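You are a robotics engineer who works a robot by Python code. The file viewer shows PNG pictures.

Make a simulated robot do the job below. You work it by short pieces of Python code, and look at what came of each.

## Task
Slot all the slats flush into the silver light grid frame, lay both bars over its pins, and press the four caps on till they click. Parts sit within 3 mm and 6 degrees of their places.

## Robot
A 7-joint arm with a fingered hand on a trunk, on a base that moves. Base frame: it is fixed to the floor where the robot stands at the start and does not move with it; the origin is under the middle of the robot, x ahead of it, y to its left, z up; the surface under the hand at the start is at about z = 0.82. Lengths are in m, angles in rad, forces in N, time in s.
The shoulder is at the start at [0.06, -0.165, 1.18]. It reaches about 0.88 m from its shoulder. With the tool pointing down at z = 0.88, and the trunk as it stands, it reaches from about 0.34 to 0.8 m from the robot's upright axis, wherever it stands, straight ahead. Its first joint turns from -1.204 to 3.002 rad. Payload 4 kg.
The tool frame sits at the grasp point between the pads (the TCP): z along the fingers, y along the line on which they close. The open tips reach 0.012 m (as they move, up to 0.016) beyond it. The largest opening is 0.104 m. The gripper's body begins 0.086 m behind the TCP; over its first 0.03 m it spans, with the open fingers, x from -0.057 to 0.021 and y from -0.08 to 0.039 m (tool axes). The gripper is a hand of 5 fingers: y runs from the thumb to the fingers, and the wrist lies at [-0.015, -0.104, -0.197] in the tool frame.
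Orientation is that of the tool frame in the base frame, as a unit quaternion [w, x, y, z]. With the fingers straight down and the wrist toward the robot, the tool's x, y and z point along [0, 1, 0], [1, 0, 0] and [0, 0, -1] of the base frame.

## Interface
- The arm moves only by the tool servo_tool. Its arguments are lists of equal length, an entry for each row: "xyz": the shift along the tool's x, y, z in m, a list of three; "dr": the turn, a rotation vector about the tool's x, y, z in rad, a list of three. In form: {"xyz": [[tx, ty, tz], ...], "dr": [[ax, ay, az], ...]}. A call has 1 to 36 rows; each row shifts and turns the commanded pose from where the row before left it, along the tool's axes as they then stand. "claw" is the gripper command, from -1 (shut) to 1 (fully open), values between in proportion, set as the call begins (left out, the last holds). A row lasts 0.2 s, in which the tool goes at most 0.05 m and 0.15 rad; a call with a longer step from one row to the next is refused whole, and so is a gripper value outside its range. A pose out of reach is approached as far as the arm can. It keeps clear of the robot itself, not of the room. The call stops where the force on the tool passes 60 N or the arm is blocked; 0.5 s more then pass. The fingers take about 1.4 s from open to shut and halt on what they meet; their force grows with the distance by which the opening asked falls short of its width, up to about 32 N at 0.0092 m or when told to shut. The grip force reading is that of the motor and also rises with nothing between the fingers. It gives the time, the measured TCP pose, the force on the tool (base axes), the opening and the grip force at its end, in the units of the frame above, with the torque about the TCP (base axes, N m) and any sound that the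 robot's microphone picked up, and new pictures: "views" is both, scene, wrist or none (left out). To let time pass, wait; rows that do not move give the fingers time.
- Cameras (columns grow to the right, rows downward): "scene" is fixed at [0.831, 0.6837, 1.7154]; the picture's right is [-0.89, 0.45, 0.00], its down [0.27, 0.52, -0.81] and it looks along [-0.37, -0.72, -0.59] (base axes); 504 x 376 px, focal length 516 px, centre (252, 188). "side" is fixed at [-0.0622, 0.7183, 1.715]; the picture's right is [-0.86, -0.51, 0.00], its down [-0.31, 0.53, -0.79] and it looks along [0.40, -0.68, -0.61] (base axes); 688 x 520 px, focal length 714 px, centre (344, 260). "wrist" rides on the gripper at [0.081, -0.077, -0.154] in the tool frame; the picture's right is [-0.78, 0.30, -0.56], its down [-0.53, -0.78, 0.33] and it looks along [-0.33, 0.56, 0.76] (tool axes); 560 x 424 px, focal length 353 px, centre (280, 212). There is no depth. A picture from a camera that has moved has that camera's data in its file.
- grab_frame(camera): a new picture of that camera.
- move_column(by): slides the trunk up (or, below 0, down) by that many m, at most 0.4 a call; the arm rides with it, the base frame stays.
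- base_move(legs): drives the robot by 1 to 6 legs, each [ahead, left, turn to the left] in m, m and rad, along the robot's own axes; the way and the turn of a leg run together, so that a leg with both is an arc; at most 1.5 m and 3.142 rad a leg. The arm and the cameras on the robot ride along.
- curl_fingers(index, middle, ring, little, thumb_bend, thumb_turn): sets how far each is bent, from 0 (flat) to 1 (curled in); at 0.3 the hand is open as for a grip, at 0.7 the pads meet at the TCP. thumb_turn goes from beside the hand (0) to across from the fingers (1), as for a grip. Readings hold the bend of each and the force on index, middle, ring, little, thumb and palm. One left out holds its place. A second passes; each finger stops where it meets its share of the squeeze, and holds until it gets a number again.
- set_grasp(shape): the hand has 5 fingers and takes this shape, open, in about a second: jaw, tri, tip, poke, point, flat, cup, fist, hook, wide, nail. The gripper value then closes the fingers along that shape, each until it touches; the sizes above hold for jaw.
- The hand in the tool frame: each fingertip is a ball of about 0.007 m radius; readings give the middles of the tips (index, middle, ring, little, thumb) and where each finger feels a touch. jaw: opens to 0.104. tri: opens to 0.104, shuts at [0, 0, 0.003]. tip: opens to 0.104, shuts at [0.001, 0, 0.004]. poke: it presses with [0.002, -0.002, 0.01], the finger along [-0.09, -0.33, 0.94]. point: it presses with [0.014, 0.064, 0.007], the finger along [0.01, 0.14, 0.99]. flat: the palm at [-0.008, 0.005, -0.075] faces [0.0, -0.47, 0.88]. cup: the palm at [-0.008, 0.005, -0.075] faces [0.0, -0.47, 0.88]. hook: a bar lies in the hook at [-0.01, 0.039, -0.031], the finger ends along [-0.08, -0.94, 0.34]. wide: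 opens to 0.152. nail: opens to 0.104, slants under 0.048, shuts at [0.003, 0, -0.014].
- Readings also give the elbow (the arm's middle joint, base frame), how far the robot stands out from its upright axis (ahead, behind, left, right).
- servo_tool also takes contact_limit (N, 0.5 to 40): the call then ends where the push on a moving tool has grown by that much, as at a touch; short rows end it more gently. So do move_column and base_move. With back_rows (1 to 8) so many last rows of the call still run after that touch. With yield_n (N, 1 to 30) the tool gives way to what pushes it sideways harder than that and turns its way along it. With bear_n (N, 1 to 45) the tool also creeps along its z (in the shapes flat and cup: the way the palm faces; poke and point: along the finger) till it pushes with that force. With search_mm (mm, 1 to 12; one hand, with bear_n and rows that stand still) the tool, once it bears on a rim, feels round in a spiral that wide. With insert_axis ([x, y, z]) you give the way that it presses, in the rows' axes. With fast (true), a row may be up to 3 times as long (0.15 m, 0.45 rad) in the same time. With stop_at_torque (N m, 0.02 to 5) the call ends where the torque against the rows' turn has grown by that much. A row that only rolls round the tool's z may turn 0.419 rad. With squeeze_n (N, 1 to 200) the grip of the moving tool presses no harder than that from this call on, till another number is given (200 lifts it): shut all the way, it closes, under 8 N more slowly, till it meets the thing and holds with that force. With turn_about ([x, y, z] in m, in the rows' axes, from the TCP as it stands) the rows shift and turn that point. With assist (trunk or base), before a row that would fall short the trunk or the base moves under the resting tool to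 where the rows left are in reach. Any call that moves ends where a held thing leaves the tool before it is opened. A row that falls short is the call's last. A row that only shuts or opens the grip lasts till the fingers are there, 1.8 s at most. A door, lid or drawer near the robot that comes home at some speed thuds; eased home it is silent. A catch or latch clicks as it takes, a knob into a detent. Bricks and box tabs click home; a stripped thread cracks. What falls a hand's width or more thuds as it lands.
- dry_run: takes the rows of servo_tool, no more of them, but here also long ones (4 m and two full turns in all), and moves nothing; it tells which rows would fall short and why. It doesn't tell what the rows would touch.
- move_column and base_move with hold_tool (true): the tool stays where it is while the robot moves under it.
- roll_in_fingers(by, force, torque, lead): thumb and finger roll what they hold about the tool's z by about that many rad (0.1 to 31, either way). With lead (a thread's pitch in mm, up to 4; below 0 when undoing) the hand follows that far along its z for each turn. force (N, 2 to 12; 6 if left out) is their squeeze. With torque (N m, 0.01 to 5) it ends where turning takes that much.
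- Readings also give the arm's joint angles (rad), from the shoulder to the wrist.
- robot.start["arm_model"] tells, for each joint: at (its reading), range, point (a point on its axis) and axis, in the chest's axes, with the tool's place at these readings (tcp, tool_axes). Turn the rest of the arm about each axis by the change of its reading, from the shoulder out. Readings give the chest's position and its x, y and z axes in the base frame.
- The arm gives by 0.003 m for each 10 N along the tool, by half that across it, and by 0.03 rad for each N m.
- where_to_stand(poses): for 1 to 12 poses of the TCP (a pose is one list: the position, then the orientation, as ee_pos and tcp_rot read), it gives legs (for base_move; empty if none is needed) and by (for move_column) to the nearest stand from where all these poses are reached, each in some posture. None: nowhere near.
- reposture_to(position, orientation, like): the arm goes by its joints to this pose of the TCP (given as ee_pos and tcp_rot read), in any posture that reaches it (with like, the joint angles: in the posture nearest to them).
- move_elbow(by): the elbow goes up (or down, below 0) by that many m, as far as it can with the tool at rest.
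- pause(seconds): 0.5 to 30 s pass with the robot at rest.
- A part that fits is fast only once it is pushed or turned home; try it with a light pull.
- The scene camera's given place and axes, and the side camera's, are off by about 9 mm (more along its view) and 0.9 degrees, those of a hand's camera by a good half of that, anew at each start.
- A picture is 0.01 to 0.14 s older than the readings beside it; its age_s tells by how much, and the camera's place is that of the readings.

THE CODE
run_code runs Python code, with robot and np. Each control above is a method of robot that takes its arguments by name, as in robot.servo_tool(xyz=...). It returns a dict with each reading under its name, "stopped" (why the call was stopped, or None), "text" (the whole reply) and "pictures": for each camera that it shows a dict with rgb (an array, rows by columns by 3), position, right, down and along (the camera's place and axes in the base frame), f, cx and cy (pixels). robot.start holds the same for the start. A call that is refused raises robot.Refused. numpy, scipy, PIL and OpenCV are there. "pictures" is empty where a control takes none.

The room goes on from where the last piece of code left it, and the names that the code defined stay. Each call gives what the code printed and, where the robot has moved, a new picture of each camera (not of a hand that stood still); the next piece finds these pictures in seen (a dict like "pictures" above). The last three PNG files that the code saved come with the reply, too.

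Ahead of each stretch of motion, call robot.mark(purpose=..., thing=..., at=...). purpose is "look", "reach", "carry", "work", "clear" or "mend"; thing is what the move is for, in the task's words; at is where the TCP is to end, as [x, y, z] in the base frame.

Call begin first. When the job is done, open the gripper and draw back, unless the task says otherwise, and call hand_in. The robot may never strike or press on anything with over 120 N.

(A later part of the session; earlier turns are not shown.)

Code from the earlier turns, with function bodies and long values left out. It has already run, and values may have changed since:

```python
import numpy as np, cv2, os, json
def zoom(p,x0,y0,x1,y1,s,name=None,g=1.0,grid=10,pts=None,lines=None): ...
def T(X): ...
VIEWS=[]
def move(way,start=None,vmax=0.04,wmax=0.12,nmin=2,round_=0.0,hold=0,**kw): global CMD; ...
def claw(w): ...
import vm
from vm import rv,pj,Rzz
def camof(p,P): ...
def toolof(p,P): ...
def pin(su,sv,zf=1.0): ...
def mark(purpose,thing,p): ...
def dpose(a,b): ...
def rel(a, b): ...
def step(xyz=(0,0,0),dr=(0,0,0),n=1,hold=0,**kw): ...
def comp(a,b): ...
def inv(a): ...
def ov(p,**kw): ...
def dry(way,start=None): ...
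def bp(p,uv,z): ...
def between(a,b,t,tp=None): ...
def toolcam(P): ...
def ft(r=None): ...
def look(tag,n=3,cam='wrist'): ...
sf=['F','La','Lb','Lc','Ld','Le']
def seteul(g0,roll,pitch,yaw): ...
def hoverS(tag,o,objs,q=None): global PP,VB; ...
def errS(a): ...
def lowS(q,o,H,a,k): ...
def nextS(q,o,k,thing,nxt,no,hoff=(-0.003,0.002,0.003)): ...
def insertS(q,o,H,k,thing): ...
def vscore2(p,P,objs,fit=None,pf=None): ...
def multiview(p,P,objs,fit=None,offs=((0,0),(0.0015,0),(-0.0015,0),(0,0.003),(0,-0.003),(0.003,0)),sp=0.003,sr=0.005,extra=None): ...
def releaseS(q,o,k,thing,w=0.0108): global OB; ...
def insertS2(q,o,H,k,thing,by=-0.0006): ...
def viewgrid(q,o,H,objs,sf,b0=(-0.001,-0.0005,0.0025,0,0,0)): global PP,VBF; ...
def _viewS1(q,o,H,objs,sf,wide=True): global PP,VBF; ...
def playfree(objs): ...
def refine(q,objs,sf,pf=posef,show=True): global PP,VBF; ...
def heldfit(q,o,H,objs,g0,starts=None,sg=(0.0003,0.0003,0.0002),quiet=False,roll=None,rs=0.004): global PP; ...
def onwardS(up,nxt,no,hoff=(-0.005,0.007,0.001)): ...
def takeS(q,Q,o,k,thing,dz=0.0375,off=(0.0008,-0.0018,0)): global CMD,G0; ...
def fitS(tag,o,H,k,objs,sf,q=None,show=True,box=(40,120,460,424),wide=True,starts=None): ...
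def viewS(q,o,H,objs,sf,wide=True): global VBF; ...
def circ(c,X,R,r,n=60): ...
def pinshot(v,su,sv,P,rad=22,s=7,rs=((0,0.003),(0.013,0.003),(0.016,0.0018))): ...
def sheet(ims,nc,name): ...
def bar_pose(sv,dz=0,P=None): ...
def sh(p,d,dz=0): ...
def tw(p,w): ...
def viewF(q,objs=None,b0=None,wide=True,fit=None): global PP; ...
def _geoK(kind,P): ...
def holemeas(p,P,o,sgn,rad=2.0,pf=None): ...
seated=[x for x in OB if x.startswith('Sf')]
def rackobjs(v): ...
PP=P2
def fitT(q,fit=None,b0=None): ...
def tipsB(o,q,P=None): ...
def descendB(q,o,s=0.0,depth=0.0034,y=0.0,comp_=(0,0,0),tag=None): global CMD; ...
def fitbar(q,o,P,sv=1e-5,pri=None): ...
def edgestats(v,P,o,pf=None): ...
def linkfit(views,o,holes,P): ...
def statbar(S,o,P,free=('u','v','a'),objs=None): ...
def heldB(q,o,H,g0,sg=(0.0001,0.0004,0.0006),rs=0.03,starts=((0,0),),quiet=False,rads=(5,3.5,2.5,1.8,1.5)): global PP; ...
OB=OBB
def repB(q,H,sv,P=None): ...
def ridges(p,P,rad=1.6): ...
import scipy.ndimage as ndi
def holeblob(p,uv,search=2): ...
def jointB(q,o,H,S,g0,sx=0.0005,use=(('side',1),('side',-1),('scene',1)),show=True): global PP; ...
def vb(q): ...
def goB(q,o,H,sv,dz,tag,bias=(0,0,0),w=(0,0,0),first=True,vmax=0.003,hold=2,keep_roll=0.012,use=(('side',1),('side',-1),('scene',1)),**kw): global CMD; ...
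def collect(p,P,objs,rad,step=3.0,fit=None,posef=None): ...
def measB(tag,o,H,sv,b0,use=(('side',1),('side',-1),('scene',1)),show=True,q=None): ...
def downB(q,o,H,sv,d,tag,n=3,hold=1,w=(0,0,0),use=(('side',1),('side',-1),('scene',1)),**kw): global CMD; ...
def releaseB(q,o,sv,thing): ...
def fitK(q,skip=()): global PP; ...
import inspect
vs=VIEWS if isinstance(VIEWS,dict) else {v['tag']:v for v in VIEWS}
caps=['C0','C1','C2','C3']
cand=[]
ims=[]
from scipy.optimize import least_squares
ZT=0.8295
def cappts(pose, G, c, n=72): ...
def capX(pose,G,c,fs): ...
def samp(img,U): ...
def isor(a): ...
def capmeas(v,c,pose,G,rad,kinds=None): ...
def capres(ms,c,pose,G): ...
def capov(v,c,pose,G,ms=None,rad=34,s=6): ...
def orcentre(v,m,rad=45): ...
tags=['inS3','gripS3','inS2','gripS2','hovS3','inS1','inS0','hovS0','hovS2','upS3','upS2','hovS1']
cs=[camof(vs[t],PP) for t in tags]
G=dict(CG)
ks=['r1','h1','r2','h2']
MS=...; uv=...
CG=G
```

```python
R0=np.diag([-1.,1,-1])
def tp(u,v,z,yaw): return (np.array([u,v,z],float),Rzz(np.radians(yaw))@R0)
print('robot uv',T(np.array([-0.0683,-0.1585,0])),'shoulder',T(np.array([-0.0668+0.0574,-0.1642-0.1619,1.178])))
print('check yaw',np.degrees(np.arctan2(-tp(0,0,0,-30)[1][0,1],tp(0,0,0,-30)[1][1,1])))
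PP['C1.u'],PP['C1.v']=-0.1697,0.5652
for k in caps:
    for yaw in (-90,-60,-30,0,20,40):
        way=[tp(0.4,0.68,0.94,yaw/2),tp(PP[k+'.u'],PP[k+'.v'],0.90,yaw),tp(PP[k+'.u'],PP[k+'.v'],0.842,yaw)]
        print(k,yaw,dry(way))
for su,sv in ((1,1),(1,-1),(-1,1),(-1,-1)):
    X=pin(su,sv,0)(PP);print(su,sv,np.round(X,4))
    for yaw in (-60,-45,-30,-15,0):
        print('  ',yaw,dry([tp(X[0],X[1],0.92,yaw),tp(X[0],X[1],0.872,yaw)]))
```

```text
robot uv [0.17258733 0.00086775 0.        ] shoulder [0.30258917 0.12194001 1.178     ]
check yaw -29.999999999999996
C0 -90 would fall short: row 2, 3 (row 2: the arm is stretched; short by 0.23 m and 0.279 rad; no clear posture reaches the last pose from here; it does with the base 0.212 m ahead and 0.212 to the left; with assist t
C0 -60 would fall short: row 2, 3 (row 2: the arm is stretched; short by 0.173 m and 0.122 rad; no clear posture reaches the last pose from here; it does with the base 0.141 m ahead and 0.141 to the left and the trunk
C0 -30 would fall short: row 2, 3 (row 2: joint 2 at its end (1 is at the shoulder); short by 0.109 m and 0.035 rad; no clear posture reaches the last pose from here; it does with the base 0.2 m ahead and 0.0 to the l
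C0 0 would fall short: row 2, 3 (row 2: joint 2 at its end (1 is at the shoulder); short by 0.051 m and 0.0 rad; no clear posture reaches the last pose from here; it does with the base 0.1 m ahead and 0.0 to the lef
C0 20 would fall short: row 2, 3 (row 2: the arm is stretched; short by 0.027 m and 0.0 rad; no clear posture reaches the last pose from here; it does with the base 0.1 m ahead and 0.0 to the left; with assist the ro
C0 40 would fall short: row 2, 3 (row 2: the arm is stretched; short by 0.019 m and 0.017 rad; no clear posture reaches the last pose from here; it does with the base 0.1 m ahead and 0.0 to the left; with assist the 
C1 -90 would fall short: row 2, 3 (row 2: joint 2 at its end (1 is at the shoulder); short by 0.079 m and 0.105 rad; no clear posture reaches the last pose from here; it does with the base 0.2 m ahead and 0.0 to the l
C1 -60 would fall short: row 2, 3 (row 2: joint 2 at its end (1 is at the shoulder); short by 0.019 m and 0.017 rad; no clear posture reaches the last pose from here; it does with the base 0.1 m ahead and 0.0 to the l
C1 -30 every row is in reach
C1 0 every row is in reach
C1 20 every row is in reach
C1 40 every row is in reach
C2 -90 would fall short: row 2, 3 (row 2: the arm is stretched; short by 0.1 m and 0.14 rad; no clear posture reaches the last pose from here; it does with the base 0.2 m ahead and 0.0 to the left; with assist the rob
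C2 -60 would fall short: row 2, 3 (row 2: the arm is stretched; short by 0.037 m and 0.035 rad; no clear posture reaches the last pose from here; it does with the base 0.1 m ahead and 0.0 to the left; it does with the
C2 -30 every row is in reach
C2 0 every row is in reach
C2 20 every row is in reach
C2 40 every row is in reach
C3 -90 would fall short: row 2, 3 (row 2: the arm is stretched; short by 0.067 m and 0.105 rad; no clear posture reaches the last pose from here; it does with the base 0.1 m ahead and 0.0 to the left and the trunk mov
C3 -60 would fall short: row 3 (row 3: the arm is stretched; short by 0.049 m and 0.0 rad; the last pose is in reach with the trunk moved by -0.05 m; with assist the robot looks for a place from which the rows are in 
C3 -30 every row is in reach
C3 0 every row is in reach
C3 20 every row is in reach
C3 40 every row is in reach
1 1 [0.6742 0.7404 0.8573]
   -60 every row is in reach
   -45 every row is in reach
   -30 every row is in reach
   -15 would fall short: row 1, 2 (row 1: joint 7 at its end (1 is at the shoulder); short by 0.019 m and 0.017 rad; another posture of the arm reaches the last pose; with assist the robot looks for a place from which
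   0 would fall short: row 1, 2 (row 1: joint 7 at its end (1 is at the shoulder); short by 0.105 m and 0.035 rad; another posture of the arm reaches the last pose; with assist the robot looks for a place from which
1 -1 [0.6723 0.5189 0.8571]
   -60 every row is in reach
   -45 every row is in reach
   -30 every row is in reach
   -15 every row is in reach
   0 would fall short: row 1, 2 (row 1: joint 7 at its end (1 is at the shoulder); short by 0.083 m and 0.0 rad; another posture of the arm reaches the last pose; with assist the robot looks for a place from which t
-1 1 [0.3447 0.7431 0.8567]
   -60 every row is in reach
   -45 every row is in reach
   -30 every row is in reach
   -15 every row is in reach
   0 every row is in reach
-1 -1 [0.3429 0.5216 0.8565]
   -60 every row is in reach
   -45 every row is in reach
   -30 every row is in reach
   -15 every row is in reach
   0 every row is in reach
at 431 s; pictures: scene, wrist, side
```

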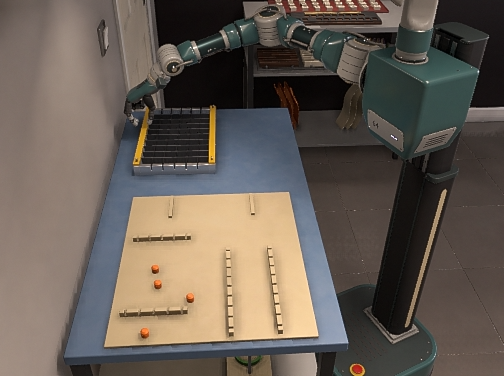

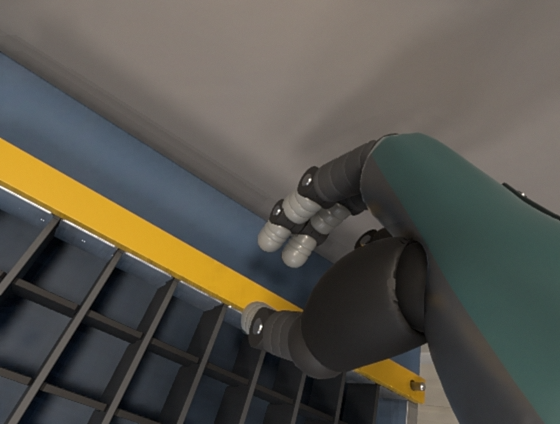

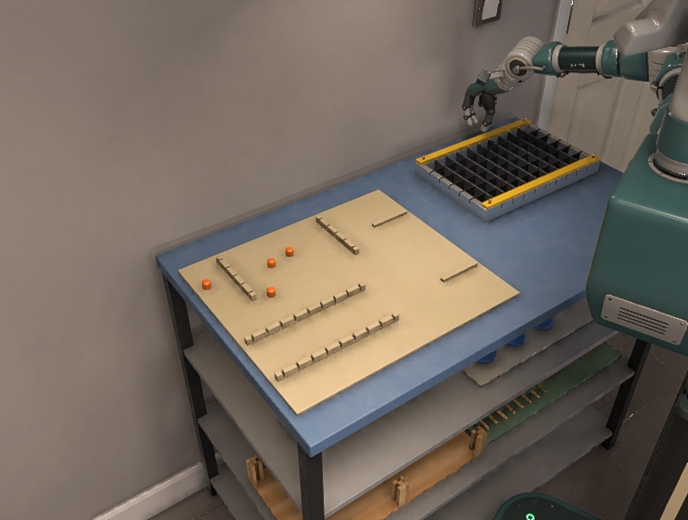

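```python
def capfit(v,c,pose,G=None,zprior=None,tilt=None,rads=(4,3,2,1.5,1.2),mask=None,prior=None):
    # pose in the frame that c is given in; zprior=(z,sigma); tilt=sigma (rad) frees the lean
    G=G or CG;p0,Rr=pose;x=np.zeros(5)
    def P(x): return (p0+x[:3]/1000, Rr@rv(np.r_[x[3:]/1000,0]) if tilt else Rr)
    for rad in rads:
        ms=capmeas(v,c,P(x),G,rad)
        if mask: ms=[m for m in ms if mask(m[1])]
        def f(x):
            r=capres(ms,c,P(x),G)/0.5;r=np.sign(r)*np.sqrt(np.log1p((r/(0.5*rad))**2))*(0.5*rad)
            e=[x[3]/(1000*(tilt or 1e-3)),x[4]/(1000*(tilt or 1e-3))]
            if zprior: e.append((p0[2]+x[2]/1000-zprior[0])/zprior[1])
            if prior: e+=list(prior(P(x)))
            return np.r_[r,e]
        o=least_squares(f,x,diff_step=None,x_scale=1.0);x=o.x
    sd=np.sqrt(np.diag(np.linalg.inv(o.jac.T@o.jac+1e-9*np.eye(5))))
    return P(x),ms,sd,float(np.median(np.abs(capres(ms,c,P(x),G))))
def capinview(v,k,zs=0.05):
    c=camof(v,PP);b=orcentre(v,pj(c,np.array([PP[k+'.u'],PP[k+'.v'],0.837])),rad=30)
    if b is None: return None
    X=bp(v,b[1],ZT+0.008);return capfit(v,c,(np.r_[X[:2],ZT],np.eye(3)),zprior=(ZT,zs))
for t in tags:
    r=capinview(vs[t],'C1');print(t,np.round(r[0][0],4),np.round(r[2][:3],2),round(r[3],2))
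GZ=0.0128  # TCP over the cap's bottom
def grasp_pose(X,yaw,dz=0):
    R=Rzz(np.radians(yaw))@R0;return (np.array([X[0],X[1],X[2]+GZ+dz])-R@[-0.0004,0.001,0],R)
k='C3';yaw=0
hov=grasp_pose([PP[k+'.u'],PP[k+'.v'],ZT],yaw,0.035)
way=[tp(0.44,0.725,0.925,-1),tp(0.0,0.665,0.915,yaw),hov]
print(dry(way))
mark('reach','first cap',grasp_pose([PP[k+'.u'],PP[k+'.v'],ZT],yaw)[0])
r=move(way,vmax=0.045,round_=0.8)
q=look('hovC3')
for kk in caps:
    r=capinview(q,kk)
    if r: print(kk,np.round(r[0][0],4),np.round(r[2][:3],2),round(r[3],2),len(r[1]))
```

```text
inS3 [-0.169   0.5655  0.8287] [0.18 0.1  0.38] 0.12
gripS3 [-0.1691  0.5653  0.829 ] [0.19 0.11 0.38] 0.13
inS2 [-0.1696  0.5651  0.8295] [0.26 0.11 0.38] 0.1
gripS2 [-0.1696  0.5652  0.8293] [0.25 0.11 0.38] 0.1
hovS3 [-0.1692  0.5652  0.8292] [0.19 0.12 0.47] 0.13
inS1 [-0.1704  0.5651  0.8296] [0.35 0.12 0.43] 0.09
inS0 [-0.1706  0.5652  0.8296] [0.5  0.15 0.52] 0.13
hovS0 [-0.1708  0.5653  0.8299] [0.56 0.16 0.66] 0.11
hovS2 [-0.1694  0.5651  0.8289] [0.28 0.12 0.52] 0.1
upS3 [-0.1724  0.567   0.8311] [0.22 0.12 0.6 ] 0.12
upS2 [-0.1719  0.5671  0.8302] [0.3  0.13 0.62] 0.08
hovS1 [-0.1701  0.5651  0.8302] [0.39 0.14 0.56] 0.1
every row is in reach
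t 434.9 uvz [-0.0766  0.6492  0.8705] yaw 0.03 F [0.4, 1.1, 0.1] Tq [0.01, 0.01, -0.06] w 0.0249 gf 0.0 stop None {}
C2 [-0.1272  0.6411  0.832 ] [0.09 0.21 0.59] 0.19 180
C3 [-0.0792  0.6515  0.8315] [0.28 0.29 0.7 ] 0.24 159
at 435 s; pictures: scene, wrist, side
```

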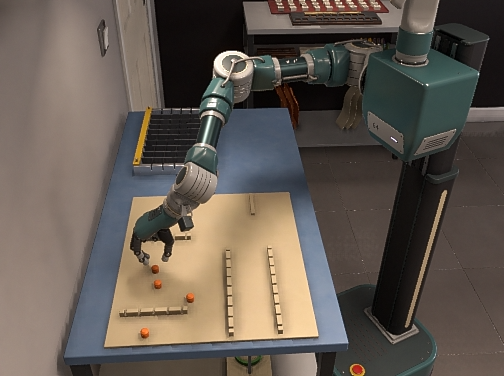

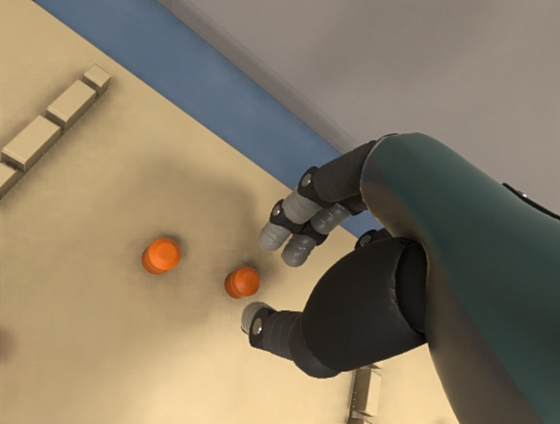

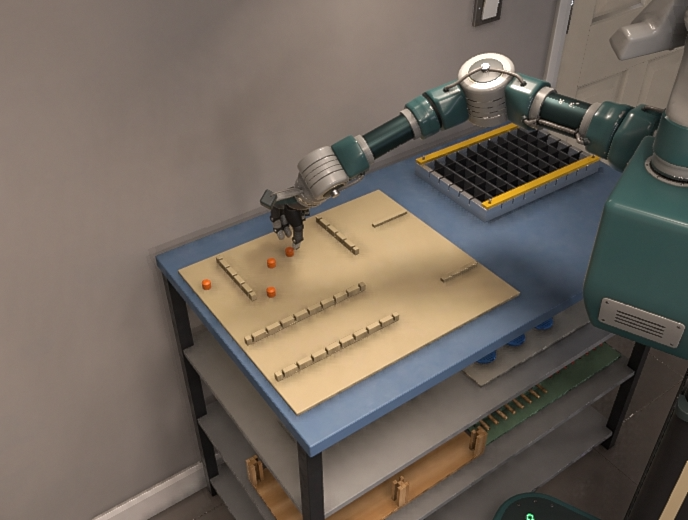

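```python
c=camof(q,PP);rs={kk:capinview(q,kk) for kk in ('C2','C3')}
sheet([capov(q,c,r[0],CG,r[1],28,9) for r in rs.values()],2,'a.png')
now=toolof(q,PP);print(now[0],np.round(now[1],4))
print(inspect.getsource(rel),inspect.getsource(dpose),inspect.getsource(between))
X=rs['C3'][0][0];g=grasp_pose(X,0);print(dpose(g,now))
```

```text
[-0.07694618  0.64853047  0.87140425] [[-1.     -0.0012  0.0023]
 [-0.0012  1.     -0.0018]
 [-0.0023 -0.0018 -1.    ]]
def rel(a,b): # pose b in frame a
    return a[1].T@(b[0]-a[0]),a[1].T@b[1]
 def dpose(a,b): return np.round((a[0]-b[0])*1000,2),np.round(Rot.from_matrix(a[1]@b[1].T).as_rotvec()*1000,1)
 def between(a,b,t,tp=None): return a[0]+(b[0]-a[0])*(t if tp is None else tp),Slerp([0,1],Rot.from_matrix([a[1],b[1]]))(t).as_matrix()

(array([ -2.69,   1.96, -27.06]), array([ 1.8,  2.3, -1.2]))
at 435 s; pictures: a.png
```

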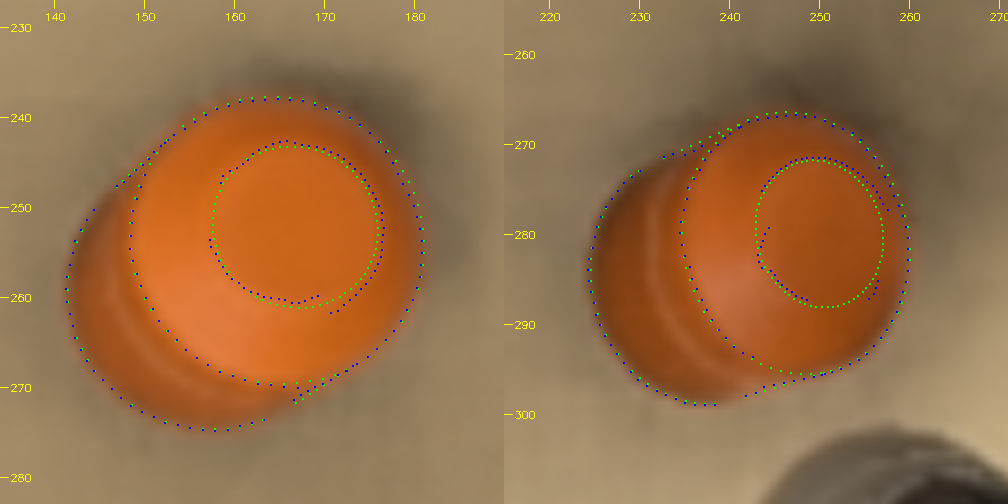

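```python
def capdown(q,k,yaw,dz=0.0008):
    global q2
    now=toolof(q,PP);r=capinview(q,k);g=grasp_pose(r[0][0],yaw,dz);print('  step',dpose(g,now))
    move([(np.r_[g[0][:2],g[0][2]+0.012],g[1]),g],start=now,vmax=0.012,round_=0.5,contact_limit=5)
    q2=look('in'+k);r2=capinview(q2,k);n2=toolof(q2,PP);h=rel(n2,r2[0]);print('  cap bottom in tool',np.round(h[0]*1000,2),np.round(r2[2][:3],2),round(r2[3],2),len(r2[1]),'cap at',np.round(r2[0][0],4))
    c=camof(q2,PP);ims=[capov(q2,c,r2[0],CG,r2[1],45,7)]
    for kk in caps:
        if kk!=k and kk in left:
            rr=capinview(q2,kk)
            if rr and len(rr[1])>80: print('  ',kk,np.round(rr[0][0],4),np.round(rr[2][:3],2))
    sheet(ims,1,'a.png');return q2,h
left=list(caps)
q2,h=capdown(q,'C3',0)
```

```text
step (array([ -2.69,   1.96, -26.26]), array([ 1.8,  2.3, -1.2]))
t 436.5 uvz [-0.0801  0.6515  0.8467] yaw 0.19 F [-0.1, 0.0, 0.6] Tq [-0.04, 0.01, -0.02] w 0.0249 gf 0.0 stop None {}
  cap bottom in tool [ 1.18 -0.71 14.  ] [0.27 0.28 0.57] 0.26 170 cap at [-0.0806  0.6503  0.8324]
   C2 [-0.1277  0.6409  0.8308] [0.09 0.19 0.48]
at 437 s; pictures: scene, wrist, side, a.png
```

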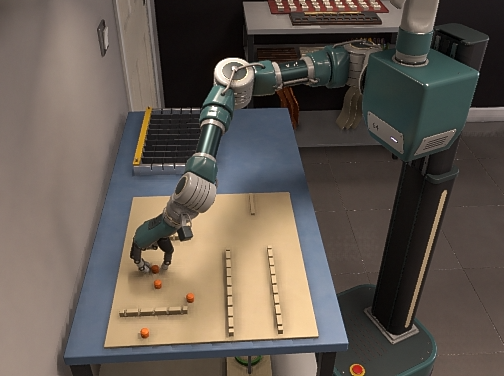

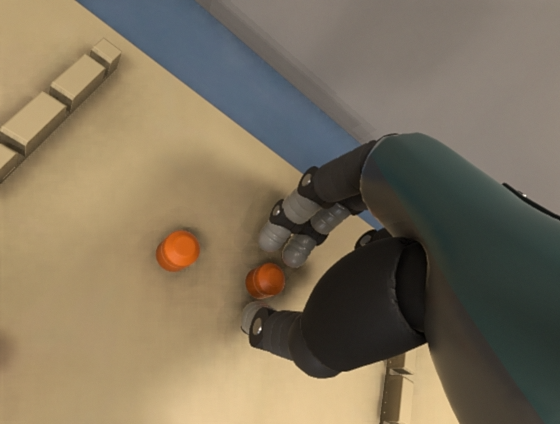

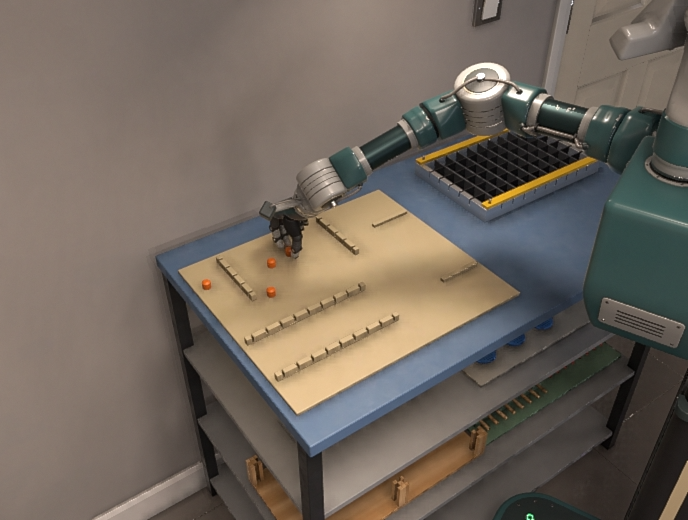

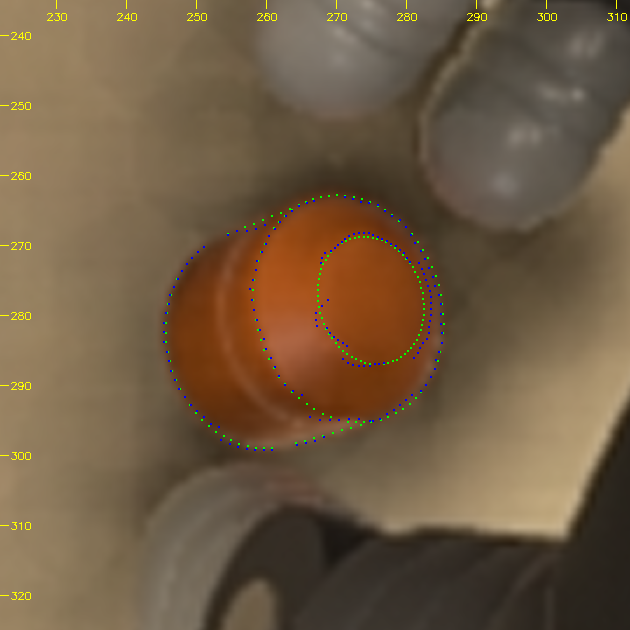

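```python
step((0.0008,-0.0008,0.0026),n=1)
q3=look('inC3b');n3=toolof(q3,PP)
for kk in ('C3','C2'):
    rr=capinview(q3,kk);print(kk,np.round(rr[0][0],4),np.round(rel(n3,rr[0])[0]*1000,2),np.round(rr[2][:3],2))
```

```text
t 437.0 uvz [-0.08    0.6497  0.8455] yaw 0.19 F [-0.6, -0.3, 0.0] Tq [-0.02, 0.0, 0.0] w 0.0249 gf 0.0 stop None {}
C3 [-0.0812  0.6498  0.8331] [ 0.89 -1.02 12.15] [0.27 0.28 0.57]
C2 [-0.1281  0.6406  0.831 ] [ 47.81 -10.18  13.99] [0.09 0.19 0.48]
at 437 s; pictures: scene, wrist, side
```

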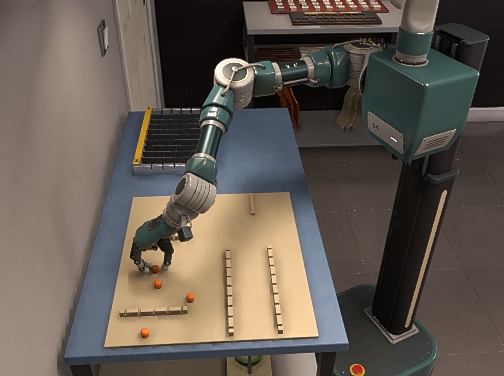

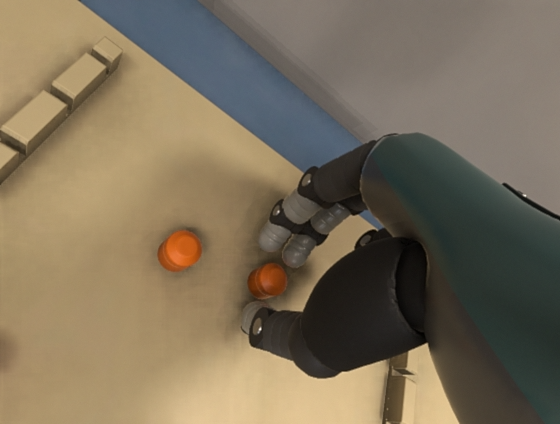

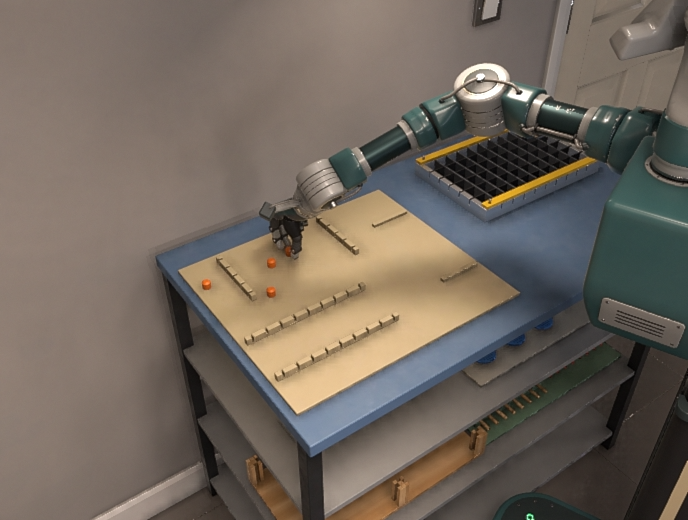

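```python
KINDS=('shf','bot','sideL','sideR')
_capmeas=capmeas
def capmeas2(v,c,pose,G,rad,kinds=None): return _capmeas(v,c,pose,G,rad,kinds or KINDS)
capmeas=capmeas2
for t in tags[:9]:
    r=capinview(vs[t],'C1');print(t,np.round(r[0][0],4),np.round(r[2][:3],2),round(r[3],2))
ims=[]
for v in (q,q2,q3):
    n=toolof(v,PP)
    for kk in ('C3','C2'):
        rr=capinview(v,kk);print(v['tag'],kk,np.round(rr[0][0],4),np.round(rel(n,rr[0])[0]*1000,2),np.round(rr[2][:3],2),round(rr[3],2));ims.append(capov(v,camof(v,PP),rr[0],CG,rr[1],26,9))
sheet([ims[i] for i in (0,2,4,1,3,5)],3,'a.png')
```

```text
inS3 [-0.1692  0.5654  0.8292] [0.21 0.12 0.43] 0.12
gripS3 [-0.1693  0.5653  0.8294] [0.21 0.13 0.44] 0.14
inS2 [-0.1697  0.5651  0.8295] [0.29 0.13 0.44] 0.09
gripS2 [-0.1697  0.5652  0.8294] [0.28 0.12 0.43] 0.09
hovS3 [-0.1694  0.5652  0.8294] [0.21 0.13 0.52] 0.08
inS1 [-0.1705  0.5651  0.8297] [0.39 0.13 0.49] 0.08
inS0 [-0.1708  0.5652  0.8298] [0.54 0.16 0.55] 0.12
hovS0 [-0.1708  0.5653  0.8299] [0.61 0.18 0.71] 0.11
hovS2 [-0.1694  0.5652  0.8288] [0.32 0.14 0.59] 0.09
hovC3 C3 [-0.0789  0.6517  0.8307] [ 2.09  3.23 40.66] [0.28 0.28 0.68] 0.08
hovC3 C2 [-0.1271  0.6414  0.8312] [50.24 -7.03 40.15] [0.09 0.22 0.6 ] 0.08
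inC3 C3 [-0.0804  0.6504  0.8318] [ 0.97 -0.57 14.56] [0.28 0.29 0.59] 0.15
inC3 C2 [-0.1276  0.6412  0.8297] [48.12 -9.69 16.6 ] [0.09 0.2  0.5 ] 0.11
inC3b C3 [-0.0809  0.65    0.8325] [ 0.65 -0.84 12.75] [0.28 0.28 0.56] 0.16
inC3b C2 [-0.1279  0.6409  0.8299] [47.66 -9.83 15.12] [0.1 0.2 0.5] 0.11
at 437 s; pictures: a.png
```

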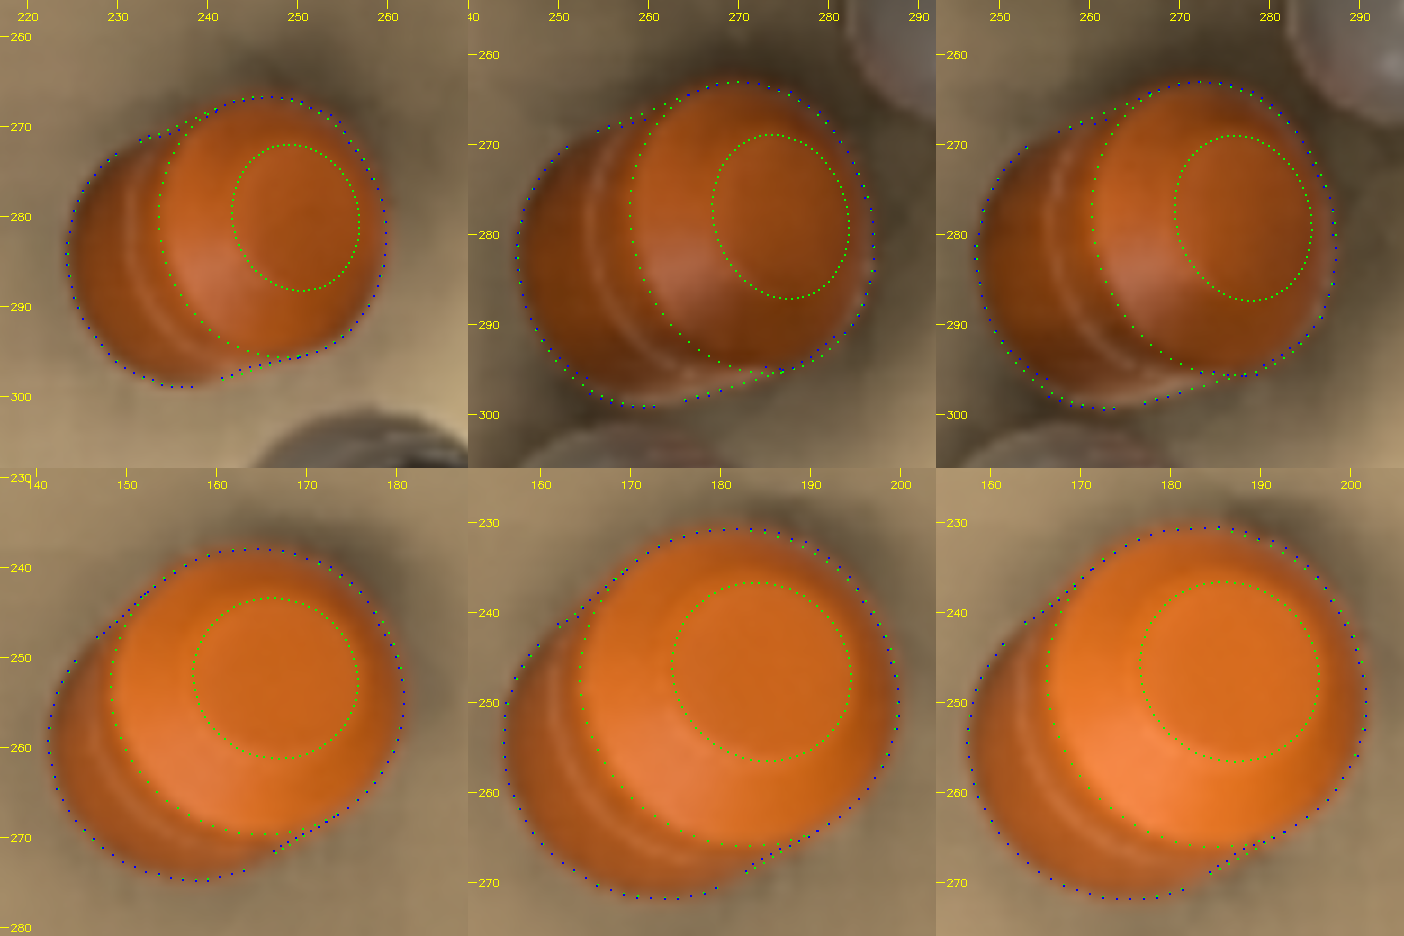

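```python
step((0,0,0.0024),n=1)
q4=look('inC3c');n4=toolof(q4,PP)
for kk in ('C3','C2'):
    rr=capinview(q4,kk);print(kk,np.round(rr[0][0],4),np.round(rel(n4,rr[0])[0]*1000,2),np.round(rr[2][:3],2))
hz=rel(n4,rr[0])[0][2]
if 0.0108<hz<0.0142:
    step(claw=-1,squeeze_n=13);ft()
    q5=look('gripC3');n5=toolof(q5,PP)
    ims=[]
    for kk in ('C3','C2'):
        rr=capinview(q5,kk);print(kk,np.round(rr[0][0],4),np.round(rel(n5,rr[0])[0]*1000,2),np.round(rr[2][:3],2));ims.append(capov(q5,camof(q5,PP),rr[0],CG,rr[1],40,8))
    sheet(ims,2,'a.png')
```

```text
t 437.5 uvz [-0.0798  0.6507  0.8415] yaw 0.19 F [0.3, -0.9, 0.0] Tq [0.03, 0.0, -0.02] w 0.0249 gf 0.0 stop None {}
C3 [-0.0797  0.6499  0.8334] [ 0.77 -0.63 10.84] [0.3  0.28 0.59]
C2 [-0.1266  0.641   0.8307] [47.7  -9.5  13.37] [0.09 0.19 0.47]
t 438.6 uvz [-0.0798  0.6508  0.8416] yaw 0.19 F [-0.3, -0.7, 0.5] Tq [0.0, 0.0, -0.02] w 0.0076 gf 9.2 stop None {}
438.6 9.2 [1.6, 3.1] 4.8 [[9.3, 10.6, 4.2], [-9.1, 12.2, 3.1], [0.4, -14.4, 2.9]] [[5.1, 6.4, 3.6], [-5.7, 6.8, 3.4], [-1.2, -7.8, 3.6]]
C3 [-0.0776  0.6503  0.8296] [-1.34 -0.33 14.73] [0.35 0.36 0.73]
C2 [-0.1265  0.6411  0.8308] [47.59 -9.53 13.32] [0.1  0.19 0.47]
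at 439 s; pictures: scene, wrist, side, a.png
```

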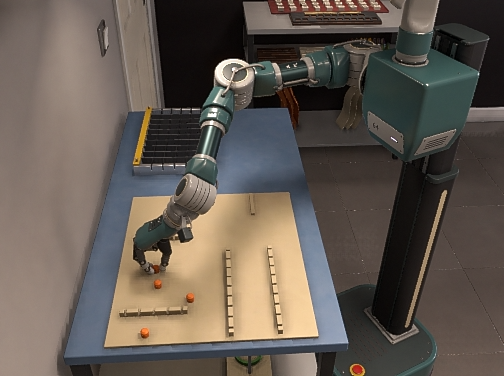

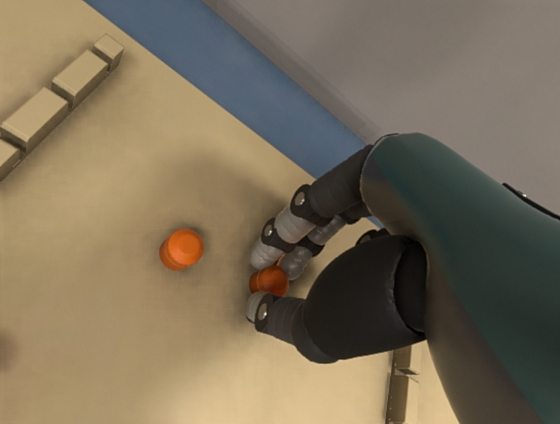

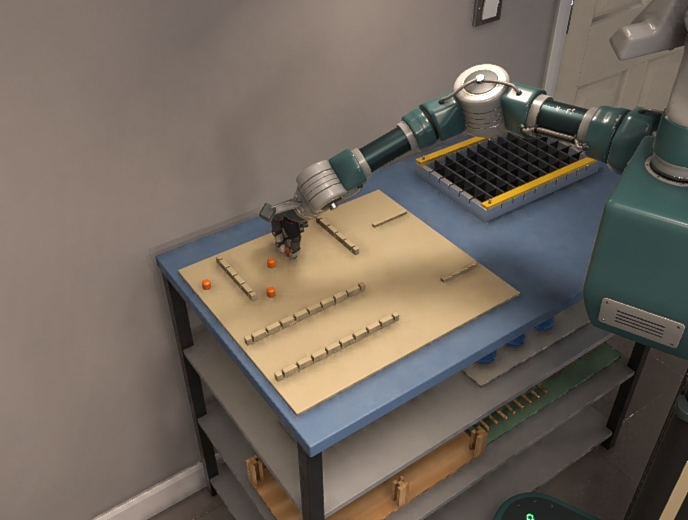

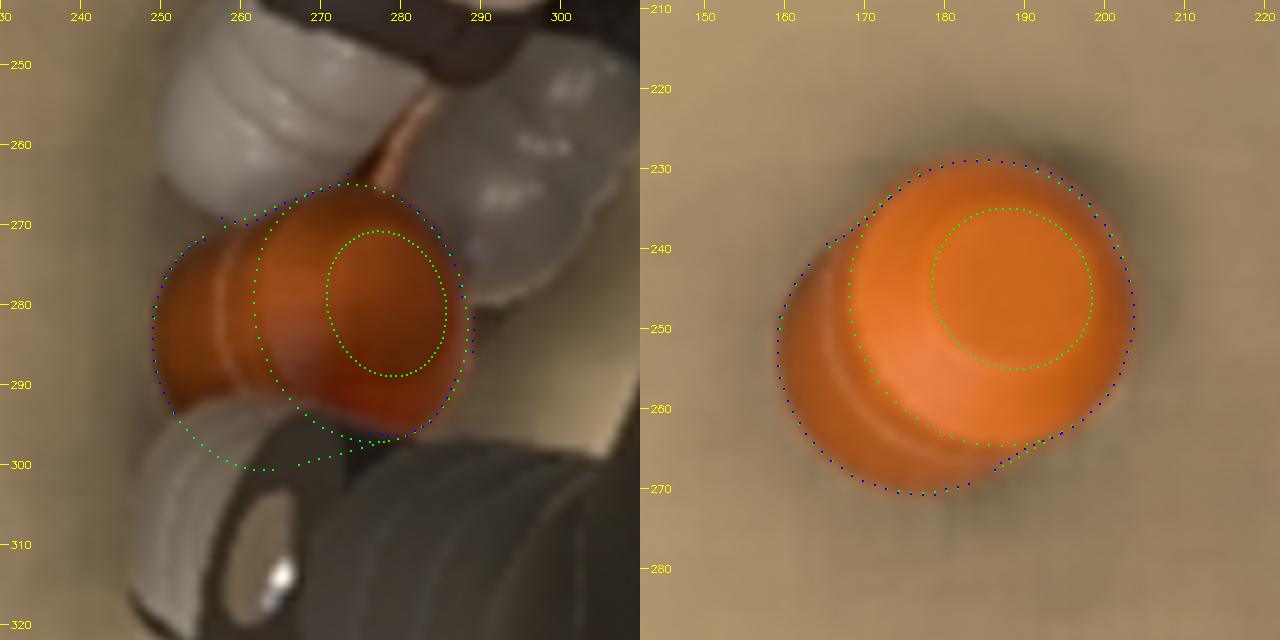

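```python
HC=(np.array([-0.00065,-0.00095,0.0133]),rel(n5,(np.zeros(3),np.eye(3)))[1])  # cap (bottom centre) in tool
print(np.round(HC[1],3))
PH=0.0168
def pintop(su,sv): 
    F=vm.opose('F',PP);return F[0]+F[1]@[su*PP['pu'],sv*PP['pv'],PH]
def overpin(su,sv,yaw,gap,HC):
    F=vm.opose('F',PP);R=rv(np.cross([0,0,1],F[1][:,2]))@Rzz(np.radians(yaw))@R0
    # lean the tool so that the cap's axis is the frame's
    R=rv(np.cross(R@HC[1][:,2],F[1][:,2]))@R
    return (pintop(su,sv)+F[1][:,2]*gap-R@HC[0],R)
hv=overpin(-1,-1,0,0.020,HC);print(hv)
way=[(n5[0]+[0,0,0.03],n5[1]),(n5[0]+[0.05,-0.01,0.07],n5[1]),(hv[0]+[-0.03,0.005,0.018],hv[1]),hv]
print(dry(way,n5))
mark('carry','first cap',overpin(-1,-1,0,-0.009,HC)[0])
move(way,start=n5,vmax=0.04,round_=0.7);ft()
left.remove('C3')
q=look('hovP--');q['tops']=True
viewF(q,objs=OB,b0=(0,0.001,0.001,0,0,0),wide=True,fit=sf+seated+['B1']);refine(q,OB,sf,show=False)
ov(q,objs=OB,box=(100,100,560,424),s=2.6,name='a.png');zoom(q,200,230,320,340,9,'b.png',0.8)
```

```text
[[-1.    -0.    -0.004]
 [-0.     1.    -0.002]
 [ 0.004 -0.002 -1.   ]]
(array([0.34206103, 0.5225445 , 0.90658205]), array([[-9.99982585e-01,  7.58614113e-06,  5.90161907e-03],
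       [ 3.14887667e-07,  9.99999241e-01, -1.23207769e-03],
       [-5.90162394e-03, -1.23205437e-03, -9.99981826e-01]]))
every row is in reach
t 442.2 uvz [0.3392 0.5217 0.9013] yaw 0.19 F [-0.5, 0.2, -0.2] Tq [0.03, 0.01, 0.0] w 0.005 gf 13.3 stop None {}
442.2 13.3 [7.1, 8.9] 13.3 [[8.3, 9.0, 3.7], [-9.8, 11.3, 4.1], [0.1, -12.1, 3.3]] [[5.0, 6.1, 3.3], [-7.2, 7.7, 4.6], [-0.2, -5.8, 4.2]]
  view scores [2521, 2521, 2521, 2520, 2521, 2521, 2521, 2364, 2522, 1337, 1572, 2521, 2520] [ 0.3  0.4  2.7 -1.5  4.1  1.2] med 0.20 vis-cmd (array([-3.97,  0.04, -2.97]), array([-2.9,  7.7,  2.5]))
  refined 1996 -> 2139 [ 0.1 -0.1  2.3  0.7  3.2  1.4] med 0.16
at 442 s; pictures: scene, wrist, side, a.png, b.png
```

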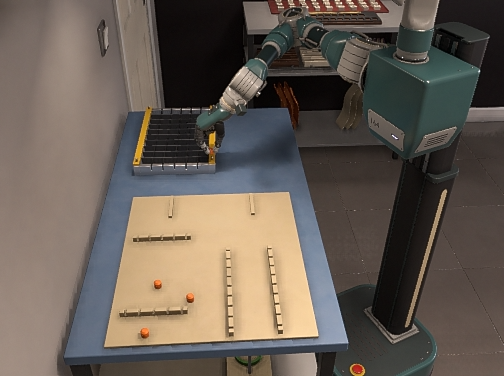

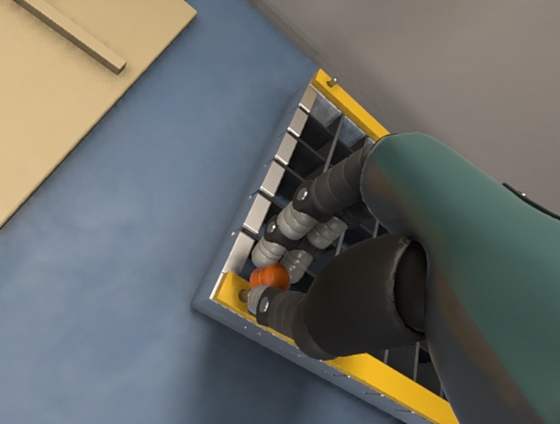

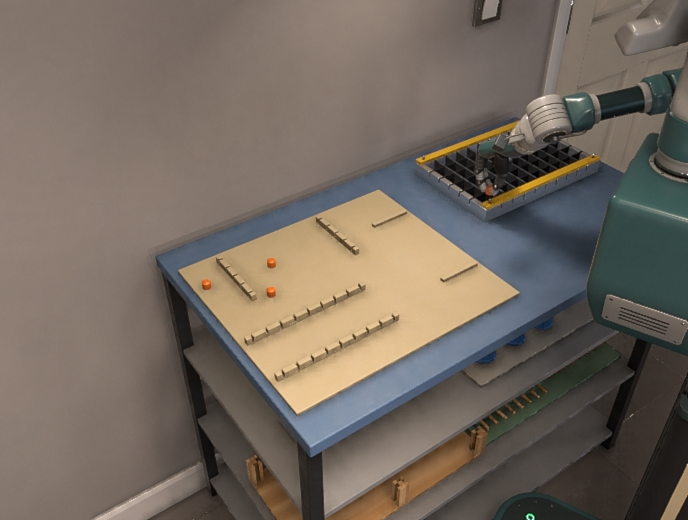

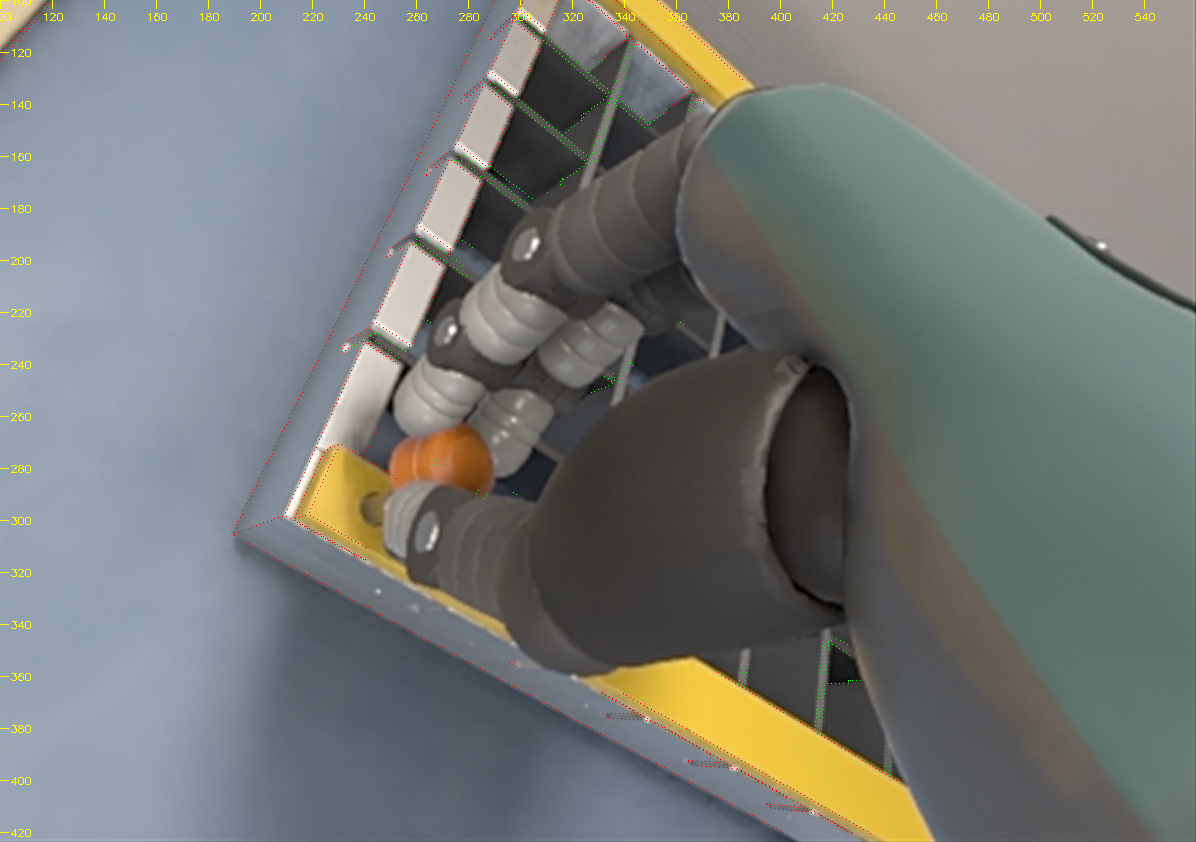

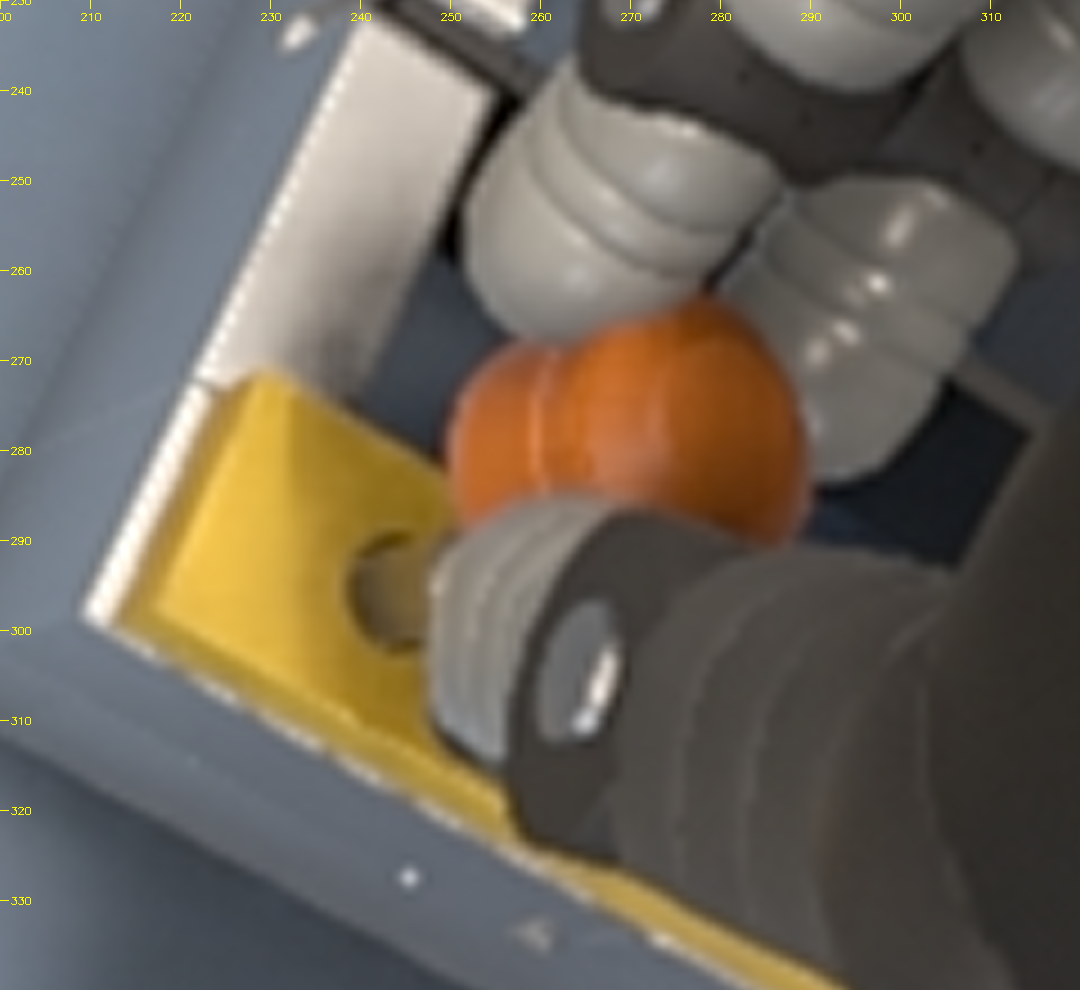

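```python
def gromeas(v,c,pose,G,rad):
    img=np.asarray(v['rgb'],np.float32);fs=[('gro',f[1]) for f in cappts(pose,G,c) if f[0]=='bot'];u,nn=capX(pose,G,c,fs)
    s=np.arange(-rad-2,rad+2.01,0.25);A=samp(img,u[:,None]+s[None,:,None]*nn[:,None]);L=A[...,1]+A[...,2]+0.5*A[...,0];g=L[:,6:-6]-0.5*(L[:,:-12]+L[:,12:]);sm=s[6:-6];ms=[]
    for i,f in enumerate(fs):
        j=int(np.argmax(g[i]))
        if j<1 or j>len(sm)-2 or g[i,j]<5: continue
        y=g[i,j-1:j+2];sx=sm[j]+0.25*0.5*(y[0]-y[2])/(y[0]-2*y[1]+y[2])
        a0,a1=samp(img,(u[i]+(sx+np.array([-2.,2.]))[:,None]*nn[i]))
        if isor(a0) and isor(a1): ms.append((f,u[i]+sx*nn[i],nn[i],g[i,j]))
    return ms
capmeas=capmeas2
for v,kk in [(vs[t],'C1') for t in tags[:6]]+[(q2,'C2'),(q3,'C2'),(q4,'C2'),(q4,'C3'),(q2,'C3')]:
    c=camof(v,PP);r=capinview(v,kk);G=dict(CG);G['h3']=0.009;ms=gromeas(v,c,r[0],G,2)
    o=least_squares(lambda x:capres(ms,c,r[0],{**G,'h3':x[0]/1000}),[9.],loss='cauchy',f_scale=0.3);print(v['tag'],kk,len(ms),np.round(o.x,2),np.median(np.abs(o.fun)).round(2))
```

```text
inS3 C1 24 [8.68] 0.07
gripS3 C1 24 [8.7] 0.07
inS2 C1 24 [8.67] 0.08
gripS2 C1 24 [8.69] 0.07
hovS3 C1 22 [8.69] 0.1
inS1 C1 24 [8.61] 0.06
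inC3 C2 20 [8.54] 0.04
inC3b C2 22 [8.62] 0.05
inC3c C2 21 [8.52] 0.08
inC3c C3 22 [8.63] 0.15
inC3 C3 23 [8.58] 0.15
at 442 s; pictures: none, as the robot has not moved
```

```python
CG['h3']=0.00865
def capmeas3(v,c,pose,G,rad,kinds=None): return _capmeas(v,c,pose,G,rad,KINDS+('shn',))+gromeas(v,c,pose,G,rad)
def tipmask(v,grow=1.0):
    tc=toolcam(PP);tips=np.array(v['reading']['fingertips']);caps_=[]
    for i,d,r in ((0,(0,0.012,-0.02),0.0072),(4,(0,-0.012,-0.02),0.0078)):
        pts=[tips[i]+t*np.array(d) for t in (np.linspace(0,2,15) if i==4 else [0])]
        for X in pts: caps_.append((pj(tc,X),tc[2]*r/((X-tc[0])@tc[1])[2]+grow))
    return lambda u: all(np.linalg.norm(u-a)>b for a,b in caps_),caps_
def heldcap(v,HC,zs=0.0005,tilt=0.1,show=True):
    global capmeas
    capmeas=capmeas3;tc=toolcam(PP);mk,cc=tipmask(v)
    mid=HC[0]+HC[1][:,2]*0.0097
    r=capfit(v,tc,HC,tilt=tilt,rads=(3,2,1.5,1.2),mask=mk,prior=lambda P:[((P[0]+P[1][:,2]*0.0097)[2]-mid[2])/zs]);capmeas=capmeas2
    ax=r[0][1][:,2];print('  cap in tool: bottom',np.round(r[0][0]*1000,2),'axis',np.round(ax,3),'sd',np.round(r[2],2),'med %.2f'%r[3],len(r[1]))
    a=capov(v,tc,r[0],CG,r[1],32,12)
    m=pj(tc,r[0][0]+r[0][1]@[0,0,0.008]);x0,y0=int(m[0])-32,int(m[1])-32
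    for u,rr in cc[:2]: cv2.circle(a,tuple(int(z) for z in (u-[x0,y0])*12),int(rr*12),(255,255,0),1)
    return r[0],a
HC1,a1=heldcap(q5,HC);HC2,a2=heldcap(q,HC);sheet([a1,a2],2,'a.png')
now=toolof(q,PP);cp=comp(now,HC2);F=vm.opose('F',PP);print('cap bottom vs pin top',np.round(F[1].T@(cp[0]-pintop(-1,-1))*1000,2),'axis',np.round(F[1].T@cp[1][:,2],3))
def pinov(v,su,sv,rad=30,s=14):
    c=camof(v,PP);F=vm.opose('F',PP);X=lambda z:F[0]+F[1]@[su*PP['pu'],sv*PP['pv'],z];m=pj(c,X(0.012));x0,y0=int(m[0])-rad,int(m[1])-rad
    a=zoom(v,x0,y0,x0+2*rad,y0+2*rad,s,None,0.8)
    for z,r,col in ((0.0076,0.003,(255,0,0)),(0.0076,0.0036,(0,255,0)),(PH-0.001,0.003,(255,0,0))):
        for u in circ(c,X(z),F[1],r,40):
            i=((u-[x0,y0])*s).astype(int)
            if 0<=i[0]<a.shape[1]-1 and 0<=i[1]<a.shape[0]-1: a[i[1]:i[1]+2,i[0]:i[0]+2]=col
    return a
sheet([pinov(q,-1,-1,24,15),pinov(q,-1,1,24,15)],2,'b.png')
```

```text
cap in tool: bottom [-0.7  -1.35 13.37] axis [-0.008  0.053 -0.999] sd [ 0.22  0.29  0.44 17.4   9.98] med 0.18 75
  cap in tool: bottom [-0.23  0.09 13.12] axis [-0.063  0.065 -0.996] sd [ 0.24  0.34  0.44 26.87 15.29] med 0.19 62
cap bottom vs pin top [-4.53  0.81 17.08] axis [0.065 0.068 0.996]
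at 442 s; pictures: a.png, b.png
```

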